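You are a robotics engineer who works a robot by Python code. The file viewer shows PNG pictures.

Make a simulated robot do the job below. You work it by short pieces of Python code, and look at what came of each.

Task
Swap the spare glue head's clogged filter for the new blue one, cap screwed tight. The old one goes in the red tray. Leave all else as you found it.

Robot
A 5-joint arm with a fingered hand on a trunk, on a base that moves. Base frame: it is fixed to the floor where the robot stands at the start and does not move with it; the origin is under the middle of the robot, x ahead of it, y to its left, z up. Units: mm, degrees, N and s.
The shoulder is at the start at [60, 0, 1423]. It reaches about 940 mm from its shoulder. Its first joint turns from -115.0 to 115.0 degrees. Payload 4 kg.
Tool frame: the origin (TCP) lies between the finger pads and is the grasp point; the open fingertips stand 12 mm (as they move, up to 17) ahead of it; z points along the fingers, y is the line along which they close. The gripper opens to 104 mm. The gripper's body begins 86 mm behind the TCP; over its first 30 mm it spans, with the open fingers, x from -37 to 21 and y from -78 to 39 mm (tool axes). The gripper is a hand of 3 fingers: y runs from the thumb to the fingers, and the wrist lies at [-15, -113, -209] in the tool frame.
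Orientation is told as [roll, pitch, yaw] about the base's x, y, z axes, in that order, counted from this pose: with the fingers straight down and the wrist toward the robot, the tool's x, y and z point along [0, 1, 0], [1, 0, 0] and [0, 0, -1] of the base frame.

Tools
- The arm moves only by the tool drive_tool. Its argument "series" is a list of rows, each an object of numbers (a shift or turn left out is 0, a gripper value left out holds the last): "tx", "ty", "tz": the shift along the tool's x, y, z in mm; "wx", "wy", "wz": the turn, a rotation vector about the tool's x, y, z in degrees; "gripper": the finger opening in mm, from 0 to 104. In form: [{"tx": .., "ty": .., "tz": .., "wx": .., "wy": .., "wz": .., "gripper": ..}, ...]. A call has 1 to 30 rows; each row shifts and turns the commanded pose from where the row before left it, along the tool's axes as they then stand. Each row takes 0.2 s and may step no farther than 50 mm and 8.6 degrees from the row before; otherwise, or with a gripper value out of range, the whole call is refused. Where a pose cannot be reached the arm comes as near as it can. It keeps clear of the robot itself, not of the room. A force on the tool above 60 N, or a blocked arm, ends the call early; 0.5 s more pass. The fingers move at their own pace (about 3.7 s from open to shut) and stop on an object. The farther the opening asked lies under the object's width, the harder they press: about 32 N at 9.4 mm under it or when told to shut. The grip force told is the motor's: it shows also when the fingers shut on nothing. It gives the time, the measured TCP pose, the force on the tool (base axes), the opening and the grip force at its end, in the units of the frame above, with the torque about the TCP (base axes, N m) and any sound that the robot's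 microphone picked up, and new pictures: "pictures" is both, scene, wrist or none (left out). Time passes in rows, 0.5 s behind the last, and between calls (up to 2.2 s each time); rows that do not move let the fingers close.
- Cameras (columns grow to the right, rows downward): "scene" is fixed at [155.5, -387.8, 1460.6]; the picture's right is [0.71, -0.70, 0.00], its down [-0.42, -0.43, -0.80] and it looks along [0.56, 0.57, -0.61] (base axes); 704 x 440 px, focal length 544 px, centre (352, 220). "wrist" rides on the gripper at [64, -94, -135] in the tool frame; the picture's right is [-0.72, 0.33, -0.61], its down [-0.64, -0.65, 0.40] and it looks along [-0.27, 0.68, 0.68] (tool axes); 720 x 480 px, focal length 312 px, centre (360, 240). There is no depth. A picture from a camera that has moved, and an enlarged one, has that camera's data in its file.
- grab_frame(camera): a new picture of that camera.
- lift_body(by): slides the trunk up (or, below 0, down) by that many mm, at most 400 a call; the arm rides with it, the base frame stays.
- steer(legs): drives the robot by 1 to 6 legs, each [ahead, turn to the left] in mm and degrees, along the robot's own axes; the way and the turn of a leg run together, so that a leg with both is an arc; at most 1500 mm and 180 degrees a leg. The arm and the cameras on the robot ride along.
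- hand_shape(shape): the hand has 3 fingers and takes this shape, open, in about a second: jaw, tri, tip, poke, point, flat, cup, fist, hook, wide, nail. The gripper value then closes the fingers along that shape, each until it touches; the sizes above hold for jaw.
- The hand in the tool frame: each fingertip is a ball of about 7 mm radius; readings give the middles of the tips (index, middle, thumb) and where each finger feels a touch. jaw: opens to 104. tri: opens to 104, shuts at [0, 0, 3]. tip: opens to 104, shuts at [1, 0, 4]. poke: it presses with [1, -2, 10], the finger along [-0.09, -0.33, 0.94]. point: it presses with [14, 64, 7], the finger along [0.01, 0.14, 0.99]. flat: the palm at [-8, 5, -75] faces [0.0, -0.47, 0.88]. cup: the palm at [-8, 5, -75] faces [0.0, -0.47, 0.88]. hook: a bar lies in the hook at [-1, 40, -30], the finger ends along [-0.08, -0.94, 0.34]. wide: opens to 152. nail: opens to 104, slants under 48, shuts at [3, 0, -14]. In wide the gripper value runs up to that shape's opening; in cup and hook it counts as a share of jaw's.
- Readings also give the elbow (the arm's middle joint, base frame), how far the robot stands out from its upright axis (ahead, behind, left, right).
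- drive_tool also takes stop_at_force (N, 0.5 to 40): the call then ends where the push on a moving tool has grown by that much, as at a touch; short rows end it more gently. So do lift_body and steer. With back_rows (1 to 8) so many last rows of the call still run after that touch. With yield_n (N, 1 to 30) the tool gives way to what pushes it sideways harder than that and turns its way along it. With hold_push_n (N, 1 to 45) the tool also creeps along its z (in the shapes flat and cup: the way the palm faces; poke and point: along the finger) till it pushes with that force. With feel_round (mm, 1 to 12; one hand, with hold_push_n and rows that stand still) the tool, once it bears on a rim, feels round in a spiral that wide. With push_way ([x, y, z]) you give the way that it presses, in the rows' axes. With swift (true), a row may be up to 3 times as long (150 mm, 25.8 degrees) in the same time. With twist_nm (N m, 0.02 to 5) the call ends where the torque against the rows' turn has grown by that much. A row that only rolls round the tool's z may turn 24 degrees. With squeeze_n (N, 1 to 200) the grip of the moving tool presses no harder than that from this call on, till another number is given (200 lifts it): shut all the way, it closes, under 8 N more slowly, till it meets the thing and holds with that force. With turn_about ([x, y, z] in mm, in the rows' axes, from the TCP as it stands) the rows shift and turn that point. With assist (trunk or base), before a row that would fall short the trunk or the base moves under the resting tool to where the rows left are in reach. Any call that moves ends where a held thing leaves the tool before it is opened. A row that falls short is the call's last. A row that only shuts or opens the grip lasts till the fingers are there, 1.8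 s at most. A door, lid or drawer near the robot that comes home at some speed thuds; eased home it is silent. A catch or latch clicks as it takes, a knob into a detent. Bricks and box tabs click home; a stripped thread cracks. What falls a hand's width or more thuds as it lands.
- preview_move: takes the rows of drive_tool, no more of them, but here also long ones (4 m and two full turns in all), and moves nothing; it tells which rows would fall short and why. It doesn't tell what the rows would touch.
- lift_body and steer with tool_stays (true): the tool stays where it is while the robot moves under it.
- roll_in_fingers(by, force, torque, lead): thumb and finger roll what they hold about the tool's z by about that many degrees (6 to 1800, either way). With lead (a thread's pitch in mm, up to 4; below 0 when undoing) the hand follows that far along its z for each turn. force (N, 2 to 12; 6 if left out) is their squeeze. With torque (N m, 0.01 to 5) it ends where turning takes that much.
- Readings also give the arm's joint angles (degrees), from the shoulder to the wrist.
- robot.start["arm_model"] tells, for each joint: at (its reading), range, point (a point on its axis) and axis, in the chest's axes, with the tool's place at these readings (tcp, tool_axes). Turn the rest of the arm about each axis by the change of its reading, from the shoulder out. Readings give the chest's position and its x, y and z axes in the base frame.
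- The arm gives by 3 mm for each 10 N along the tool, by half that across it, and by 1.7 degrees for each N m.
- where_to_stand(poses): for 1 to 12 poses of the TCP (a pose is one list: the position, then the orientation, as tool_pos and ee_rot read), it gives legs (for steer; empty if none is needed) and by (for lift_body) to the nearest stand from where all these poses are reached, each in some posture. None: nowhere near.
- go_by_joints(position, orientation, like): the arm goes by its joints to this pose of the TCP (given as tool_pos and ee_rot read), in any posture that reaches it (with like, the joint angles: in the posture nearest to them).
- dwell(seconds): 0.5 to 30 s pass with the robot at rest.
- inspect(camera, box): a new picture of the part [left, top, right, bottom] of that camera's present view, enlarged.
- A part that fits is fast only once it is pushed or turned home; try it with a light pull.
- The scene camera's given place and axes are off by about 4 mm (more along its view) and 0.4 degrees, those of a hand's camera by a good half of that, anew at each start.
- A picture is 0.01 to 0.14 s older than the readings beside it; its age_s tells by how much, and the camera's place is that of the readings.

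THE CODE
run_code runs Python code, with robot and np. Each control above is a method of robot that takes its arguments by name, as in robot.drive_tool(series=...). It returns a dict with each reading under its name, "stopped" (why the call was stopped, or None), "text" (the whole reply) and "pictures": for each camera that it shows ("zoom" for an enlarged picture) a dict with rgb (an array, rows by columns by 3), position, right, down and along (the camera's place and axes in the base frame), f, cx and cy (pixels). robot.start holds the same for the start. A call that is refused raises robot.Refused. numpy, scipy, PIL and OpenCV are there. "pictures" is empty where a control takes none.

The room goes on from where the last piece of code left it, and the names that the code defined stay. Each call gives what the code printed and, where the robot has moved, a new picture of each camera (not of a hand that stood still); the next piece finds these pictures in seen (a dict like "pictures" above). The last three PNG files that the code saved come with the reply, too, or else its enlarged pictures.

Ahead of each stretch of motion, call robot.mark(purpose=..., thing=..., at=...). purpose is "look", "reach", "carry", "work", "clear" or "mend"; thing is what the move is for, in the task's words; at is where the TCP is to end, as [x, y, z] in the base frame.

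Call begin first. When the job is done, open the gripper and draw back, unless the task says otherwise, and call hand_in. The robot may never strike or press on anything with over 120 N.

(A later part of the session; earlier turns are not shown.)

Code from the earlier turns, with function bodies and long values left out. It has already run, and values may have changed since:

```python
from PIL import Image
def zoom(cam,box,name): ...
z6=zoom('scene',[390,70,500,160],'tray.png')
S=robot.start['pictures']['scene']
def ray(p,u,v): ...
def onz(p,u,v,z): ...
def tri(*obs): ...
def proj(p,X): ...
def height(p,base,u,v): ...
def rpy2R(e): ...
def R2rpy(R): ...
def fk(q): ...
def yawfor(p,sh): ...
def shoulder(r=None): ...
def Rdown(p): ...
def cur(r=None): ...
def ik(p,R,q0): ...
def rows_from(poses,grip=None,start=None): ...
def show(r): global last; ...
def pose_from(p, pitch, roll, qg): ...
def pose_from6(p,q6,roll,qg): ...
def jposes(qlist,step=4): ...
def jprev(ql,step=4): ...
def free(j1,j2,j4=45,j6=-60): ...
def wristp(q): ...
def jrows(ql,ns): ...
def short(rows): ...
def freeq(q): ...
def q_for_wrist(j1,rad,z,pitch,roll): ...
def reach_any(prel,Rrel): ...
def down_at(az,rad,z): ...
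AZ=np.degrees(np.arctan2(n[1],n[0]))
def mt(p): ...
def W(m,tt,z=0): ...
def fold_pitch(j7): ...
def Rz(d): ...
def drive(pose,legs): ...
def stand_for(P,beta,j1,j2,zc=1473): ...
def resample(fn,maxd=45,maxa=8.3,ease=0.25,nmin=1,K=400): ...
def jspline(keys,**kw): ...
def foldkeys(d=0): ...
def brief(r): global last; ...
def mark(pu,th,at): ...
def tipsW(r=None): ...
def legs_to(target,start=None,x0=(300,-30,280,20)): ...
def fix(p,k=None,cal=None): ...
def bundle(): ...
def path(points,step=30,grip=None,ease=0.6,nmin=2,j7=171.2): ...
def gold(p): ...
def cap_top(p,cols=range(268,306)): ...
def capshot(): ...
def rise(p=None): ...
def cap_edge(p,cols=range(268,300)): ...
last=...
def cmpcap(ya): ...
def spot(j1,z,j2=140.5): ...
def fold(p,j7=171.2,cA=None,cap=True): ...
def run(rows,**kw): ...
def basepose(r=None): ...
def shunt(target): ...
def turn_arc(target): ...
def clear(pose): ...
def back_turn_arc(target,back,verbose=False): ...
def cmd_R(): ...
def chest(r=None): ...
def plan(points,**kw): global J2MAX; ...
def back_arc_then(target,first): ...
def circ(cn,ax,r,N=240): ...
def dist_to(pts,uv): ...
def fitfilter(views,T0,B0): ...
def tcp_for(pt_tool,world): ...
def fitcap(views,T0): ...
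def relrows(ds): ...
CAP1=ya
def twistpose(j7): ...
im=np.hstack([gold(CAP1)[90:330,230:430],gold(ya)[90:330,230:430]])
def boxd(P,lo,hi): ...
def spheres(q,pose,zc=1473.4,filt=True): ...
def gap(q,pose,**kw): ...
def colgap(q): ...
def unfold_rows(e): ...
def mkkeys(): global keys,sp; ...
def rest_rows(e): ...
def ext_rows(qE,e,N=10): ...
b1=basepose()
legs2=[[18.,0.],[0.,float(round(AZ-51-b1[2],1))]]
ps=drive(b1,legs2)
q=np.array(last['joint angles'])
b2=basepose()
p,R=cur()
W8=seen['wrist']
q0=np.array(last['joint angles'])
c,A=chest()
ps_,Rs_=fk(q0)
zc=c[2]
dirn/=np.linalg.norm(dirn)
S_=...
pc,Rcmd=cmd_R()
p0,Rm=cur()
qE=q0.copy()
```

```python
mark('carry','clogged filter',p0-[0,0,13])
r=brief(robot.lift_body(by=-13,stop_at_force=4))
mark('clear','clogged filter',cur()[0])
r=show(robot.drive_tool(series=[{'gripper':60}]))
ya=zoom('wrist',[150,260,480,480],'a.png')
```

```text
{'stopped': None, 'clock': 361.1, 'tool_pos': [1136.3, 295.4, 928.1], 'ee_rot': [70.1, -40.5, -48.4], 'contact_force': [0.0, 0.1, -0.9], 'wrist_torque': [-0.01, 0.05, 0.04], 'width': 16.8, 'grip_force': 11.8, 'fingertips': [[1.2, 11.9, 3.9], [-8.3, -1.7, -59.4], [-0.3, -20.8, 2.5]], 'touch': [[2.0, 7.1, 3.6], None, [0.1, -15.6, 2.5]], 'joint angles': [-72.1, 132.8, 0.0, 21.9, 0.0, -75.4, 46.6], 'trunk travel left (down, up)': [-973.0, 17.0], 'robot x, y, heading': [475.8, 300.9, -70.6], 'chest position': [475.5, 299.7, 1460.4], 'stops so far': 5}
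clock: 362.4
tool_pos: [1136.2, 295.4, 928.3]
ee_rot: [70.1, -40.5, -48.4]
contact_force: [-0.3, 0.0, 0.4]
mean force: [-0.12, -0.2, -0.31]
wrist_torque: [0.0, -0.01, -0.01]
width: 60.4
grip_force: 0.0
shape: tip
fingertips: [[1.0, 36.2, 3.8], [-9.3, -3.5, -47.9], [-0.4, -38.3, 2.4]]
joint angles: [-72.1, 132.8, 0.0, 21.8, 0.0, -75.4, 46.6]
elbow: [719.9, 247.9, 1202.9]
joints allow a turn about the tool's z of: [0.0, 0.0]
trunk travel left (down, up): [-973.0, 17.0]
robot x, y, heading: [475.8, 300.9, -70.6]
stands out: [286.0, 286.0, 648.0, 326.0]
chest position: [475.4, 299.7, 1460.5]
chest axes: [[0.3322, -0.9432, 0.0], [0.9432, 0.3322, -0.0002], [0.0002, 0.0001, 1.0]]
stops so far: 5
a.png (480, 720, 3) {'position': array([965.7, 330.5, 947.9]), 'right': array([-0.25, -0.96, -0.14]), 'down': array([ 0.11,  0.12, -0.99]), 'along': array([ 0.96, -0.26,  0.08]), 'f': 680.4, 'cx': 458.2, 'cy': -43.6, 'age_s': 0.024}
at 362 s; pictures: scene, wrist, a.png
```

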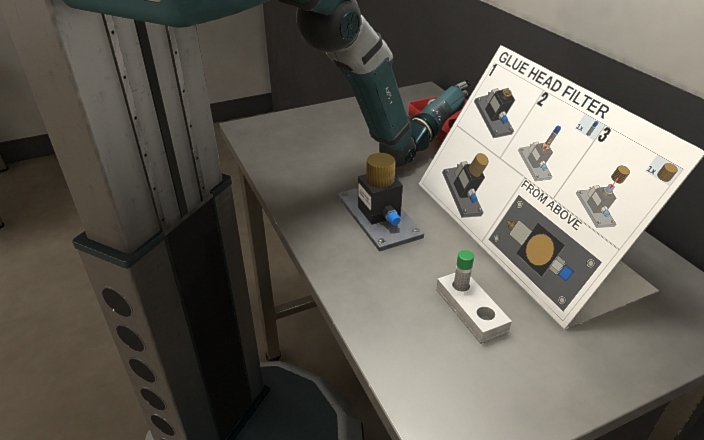

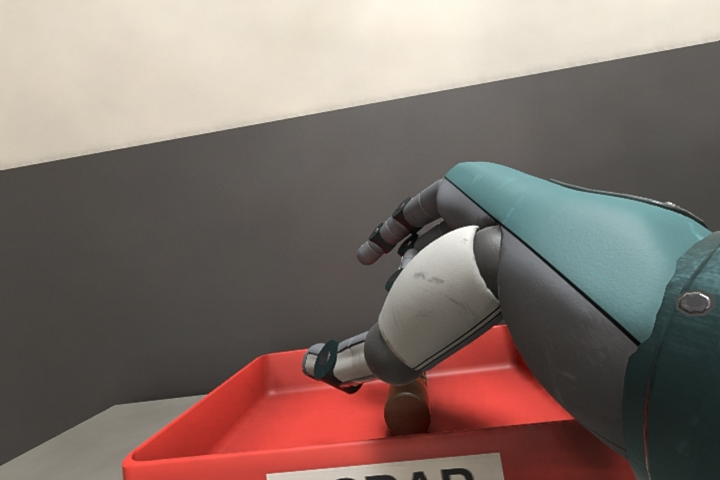

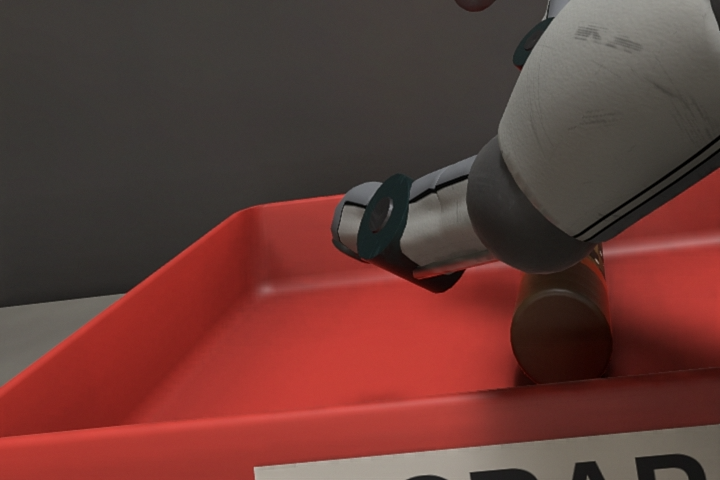

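```python
q=np.array(last['joint angles']);b2=basepose()
print(min(gap(q,b2+[0,0,a],zc=1475,filt=False) for a in range(0,62,3)))
mark('clear','clogged filter',spheres(q,b2+[0,0,61],1475)[16][0])
r=brief(robot.lift_body(by=15))
assert cur()[0][2]>939
r=brief(robot.steer(legs=[[0,61]]))
f1=zoom('scene',[390,70,500,160],'b.png')
ya=capshot();print('cap rise',rise(ya))
im=np.hstack([gold(CAP1)[90:330,230:430],gold(ya)[90:330,230:430]])
Image.fromarray(np.clip(im*1.6,0,255).astype('uint8')).resize((1200,720),Image.BICUBIC).save('a.png')
fs=robot.grab_frame(camera='scene')['pictures']['scene']
Image.fromarray(np.hstack([np.array(S['rgb'])[30:360,300:],np.array(fs['rgb'])[30:360,300:]]).astype('uint8')).resize((1616,660),Image.BICUBIC).save('c.png')
```

```text
(22, 'table', 0)
{'stopped': "the arm was blocked (arm near the robot's body); the commanded pose is now the measured one", 'clock': 363.5, 'tool_pos': [1137.8, 295.6, 941.0], 'ee_rot': [70.1, -40.5, -48.4], 'contact_force': [0.1, -0.5, -0.2], 'wrist_torque': [0.02, -0.02, 0.01], 'width': 60.6, 'grip_force': 0.1, 'fingertips': [[1.0, 36.2, 3.8], [-8.9, -3.9, -46.4], [-0.4, -38.3, 2.4]], 'joint angles': [-72.0, 132.7, 0.0, 22.0, 0.0, -75.4, 46.6], 'trunk travel left (down, up)': [-986.0, 4.0], 'robot x, y, heading': [475.8, 300.9, -70.6], 'chest position': [475.3, 299.2, 1472.2], 'stops so far': 6}
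{'stopped': "stopped in leg 1: the robot was blocked (arm near the robot's body); the commanded pose is now the measured one", 'clock': 365.8, 'tool_pos': [1133.6, 372.3, 941.4], 'ee_rot': [70.1, -40.6, -41.7], 'contact_force': [0.7, 0.6, -0.1], 'wrist_torque': [0.01, 0.01, 0.01], 'width': 60.6, 'grip_force': 0.0, 'fingertips': [[1.0, 36.2, 3.8], [-8.9, -3.9, -46.4], [-0.4, -38.3, 2.4]], 'joint angles': [-72.1, 132.8, 0.0, 21.8, 0.0, -75.4, 46.6], 'trunk travel left (down, up)': [-986.0, 4.0], 'robot x, y, heading': [473.9, 301.7, -64.3], 'chest position': [475.1, 299.5, 1472.3], 'stops so far': 7, 'stopped in leg 1': "the robot was blocked (arm near the robot's body); the commanded pose is now the measured one"}
b.png (440, 704, 3) {'position': array([ 155.5, -387.8, 1460.6]), 'right': array([ 0.71, -0.7 ,  0.  ]), 'down': array([-0.42, -0.43, -0.8 ]), 'along': array([ 0.56,  0.57, -0.61]), 'f': 2661.4, 'cx': -102.7, 'cy': 733.3, 'age_s': 0.033}
Traceback (most recent call last):
  File "code91", line 9, in <module>
    ya=capshot();print('cap rise',rise(ya))
                                  ~~~~^^^^
  File "code38", line 20, in rise
    p=p or capshot();return np.median(cap_edge(CAP0)-cap_edge(p))/PXMM
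                                                     ~~~~~~~~^^^
  File "code41", line 8, in cap_edge
    i=np.where(col>th)[0].max();out.append(j-9+i+(col[i]-th)/(col[i]-col[i+1]))
                                                                     ~~~^^^^^
IndexError: index 19 is out of bounds for axis 0 with size 19
at 366 s; pictures: scene, wrist, b.png
```

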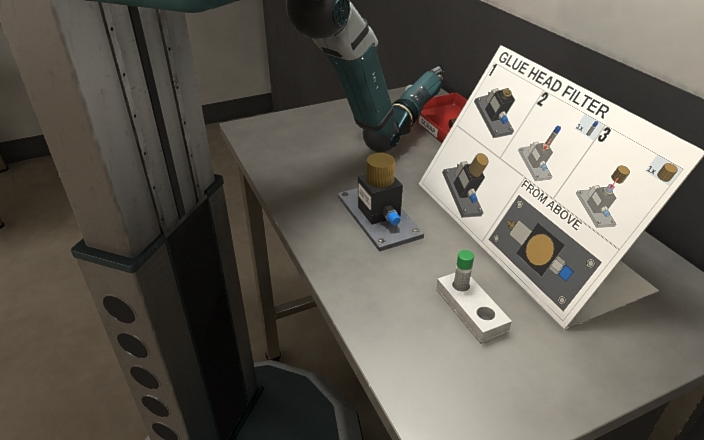

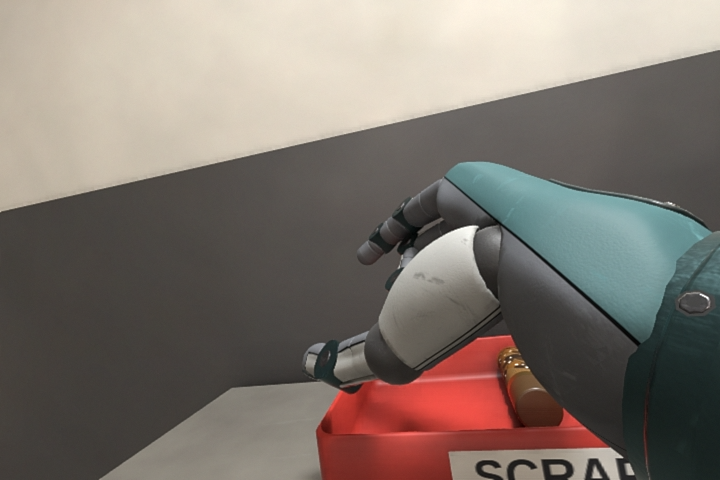

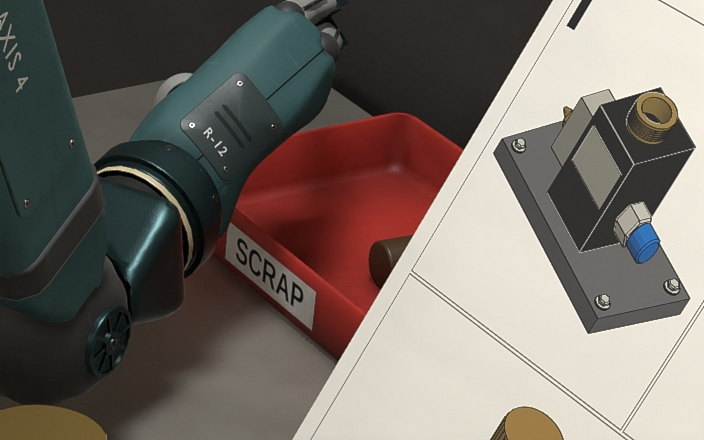

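```python
q=np.array(last['joint angles']);b2=basepose()
mark('clear','clogged filter',spheres(q,b2+[0,0,54],1472.3)[16][0])
r=brief(robot.steer(legs=[[0,54]]))
f1=zoom('scene',[390,70,500,160],'b.png')
ya=capshot()
try: print('cap rise',rise(ya))
except Exception as e: print('cap edge not measurable',e)
im=np.hstack([gold(CAP1)[90:330,230:430],gold(ya)[90:330,230:430]])
Image.fromarray(np.clip(im*1.6,0,255).astype('uint8')).resize((1200,720),Image.BICUBIC).save('a.png')
fs=robot.grab_frame(camera='scene')['pictures']['scene']
Image.fromarray(np.hstack([np.array(S['rgb'])[30:360,300:],np.array(fs['rgb'])[30:360,300:]]).astype('uint8')).resize((1616,660),Image.BICUBIC).save('c.png')
```

```text
{'stopped': None, 'clock': 369.0, 'tool_pos': [813.0, 870.7, 941.9], 'ee_rot': [70.1, -40.6, 11.3], 'contact_force': [0.5, 0.7, -0.1], 'wrist_torque': [0.0, 0.03, 0.0], 'width': 60.6, 'grip_force': 0.0, 'fingertips': [[1.0, 36.2, 3.8], [-8.9, -3.9, -46.4], [-0.4, -38.3, 2.4]], 'joint angles': [-72.1, 132.5, 0.0, 22.4, 0.0, -75.6, 46.6], 'trunk travel left (down, up)': [-986.0, 4.0], 'robot x, y, heading': [476.6, 301.5, -10.9], 'chest position': [474.9, 299.5, 1472.2], 'stops so far': 7}
b.png (440, 704, 3) {'position': array([ 155.5, -387.8, 1460.6]), 'right': array([ 0.71, -0.7 ,  0.  ]), 'down': array([-0.42, -0.43, -0.8 ]), 'along': array([ 0.56,  0.57, -0.61]), 'f': 2661.4, 'cx': -102.7, 'cy': 733.3, 'age_s': 0.031}
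cap rise 0.03698029030386608
at 369 s; pictures: scene, wrist, b.png, a.png, c.png
```

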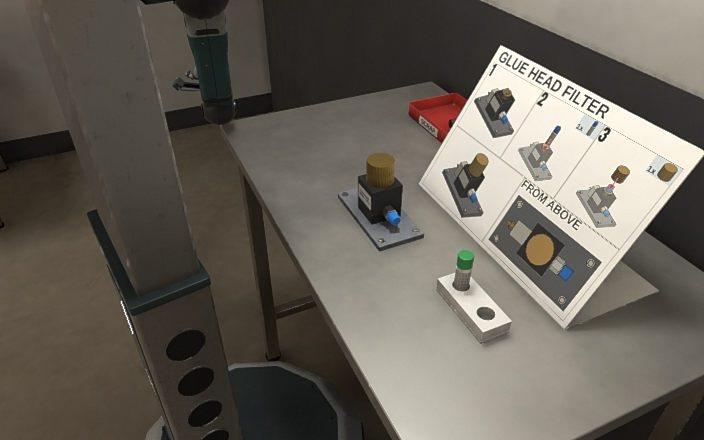

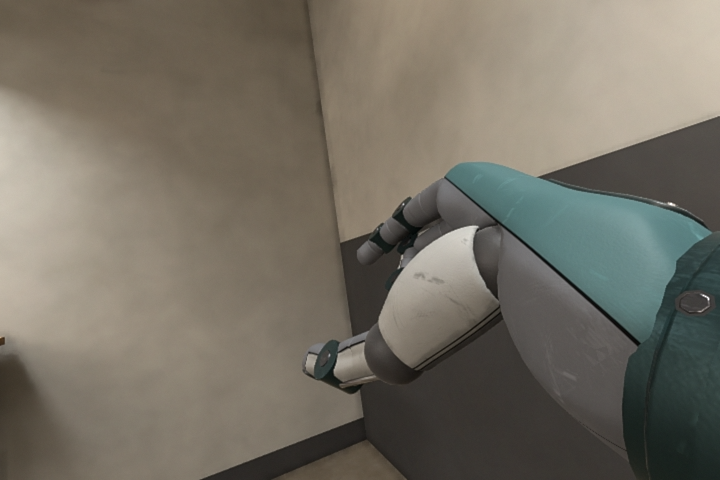

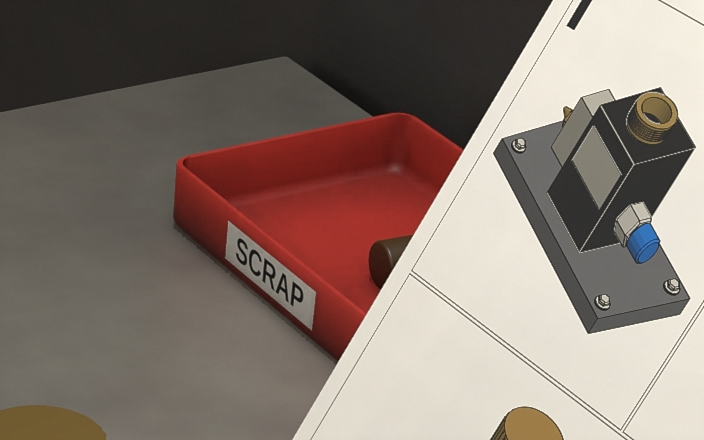

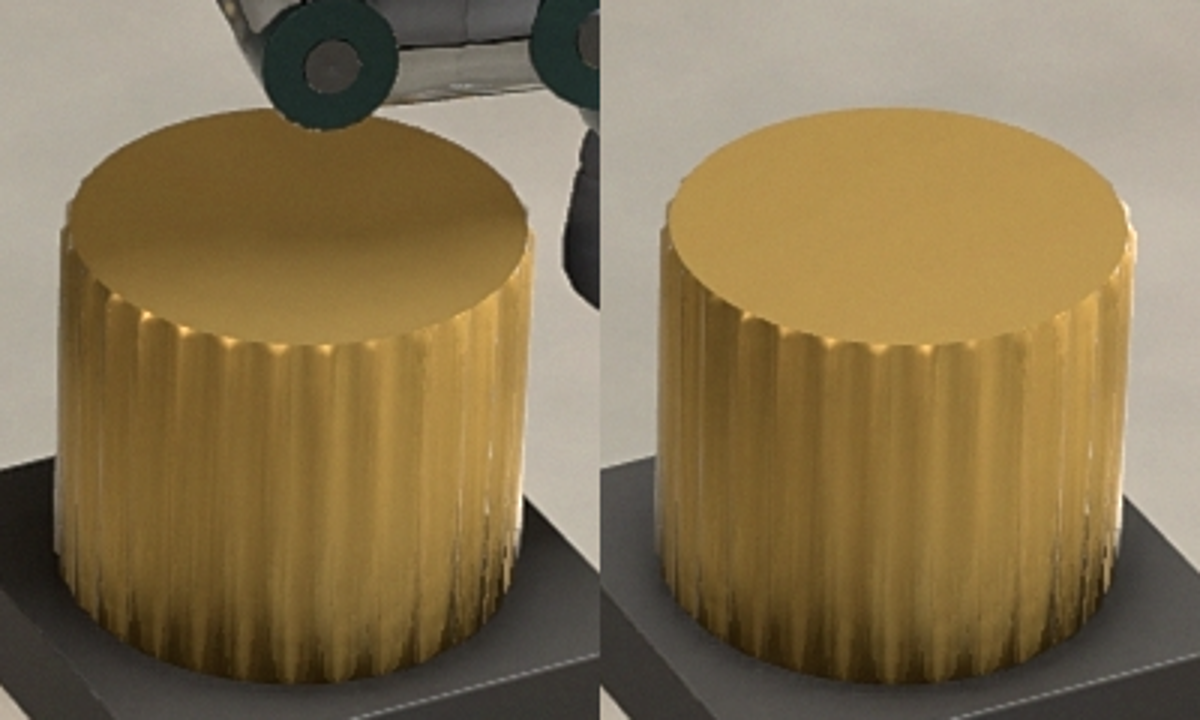

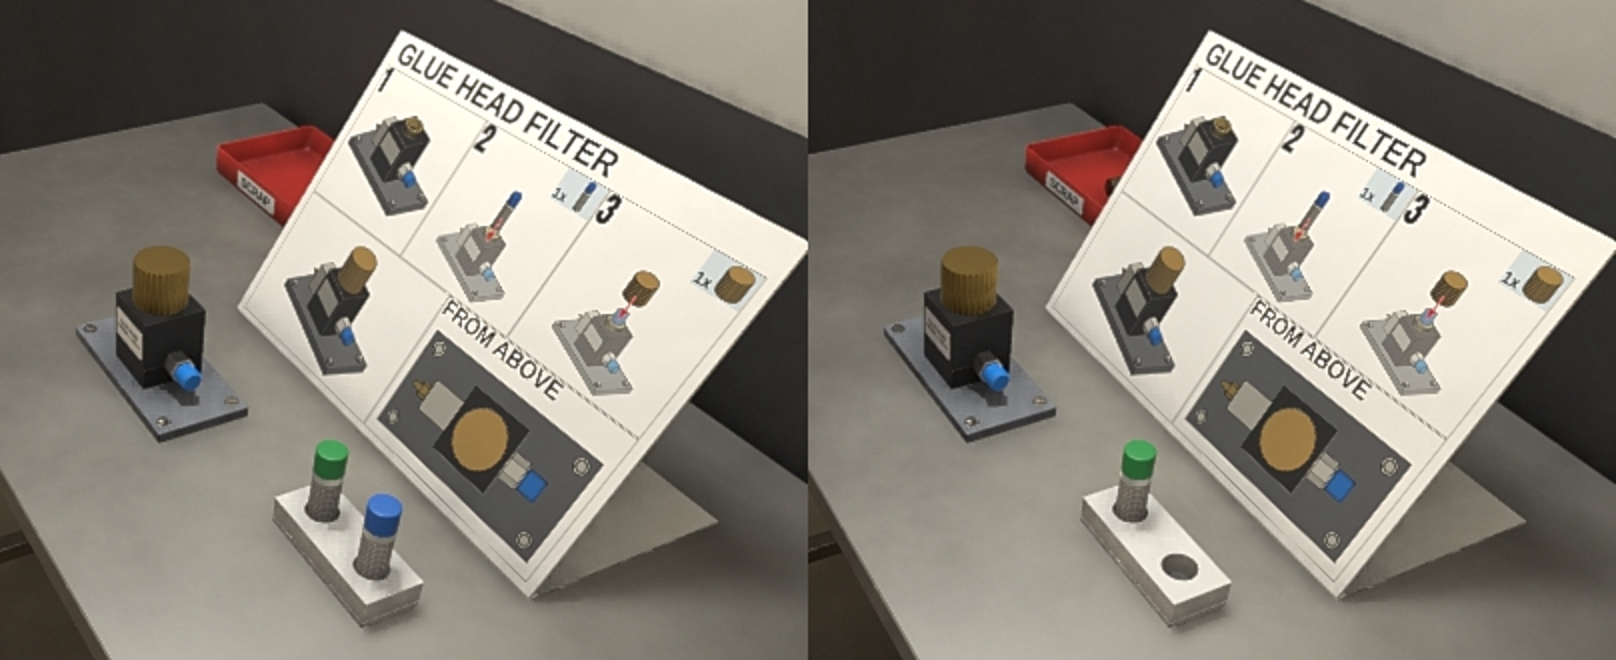

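Request:
hand_in()

```text
Handed in.
```

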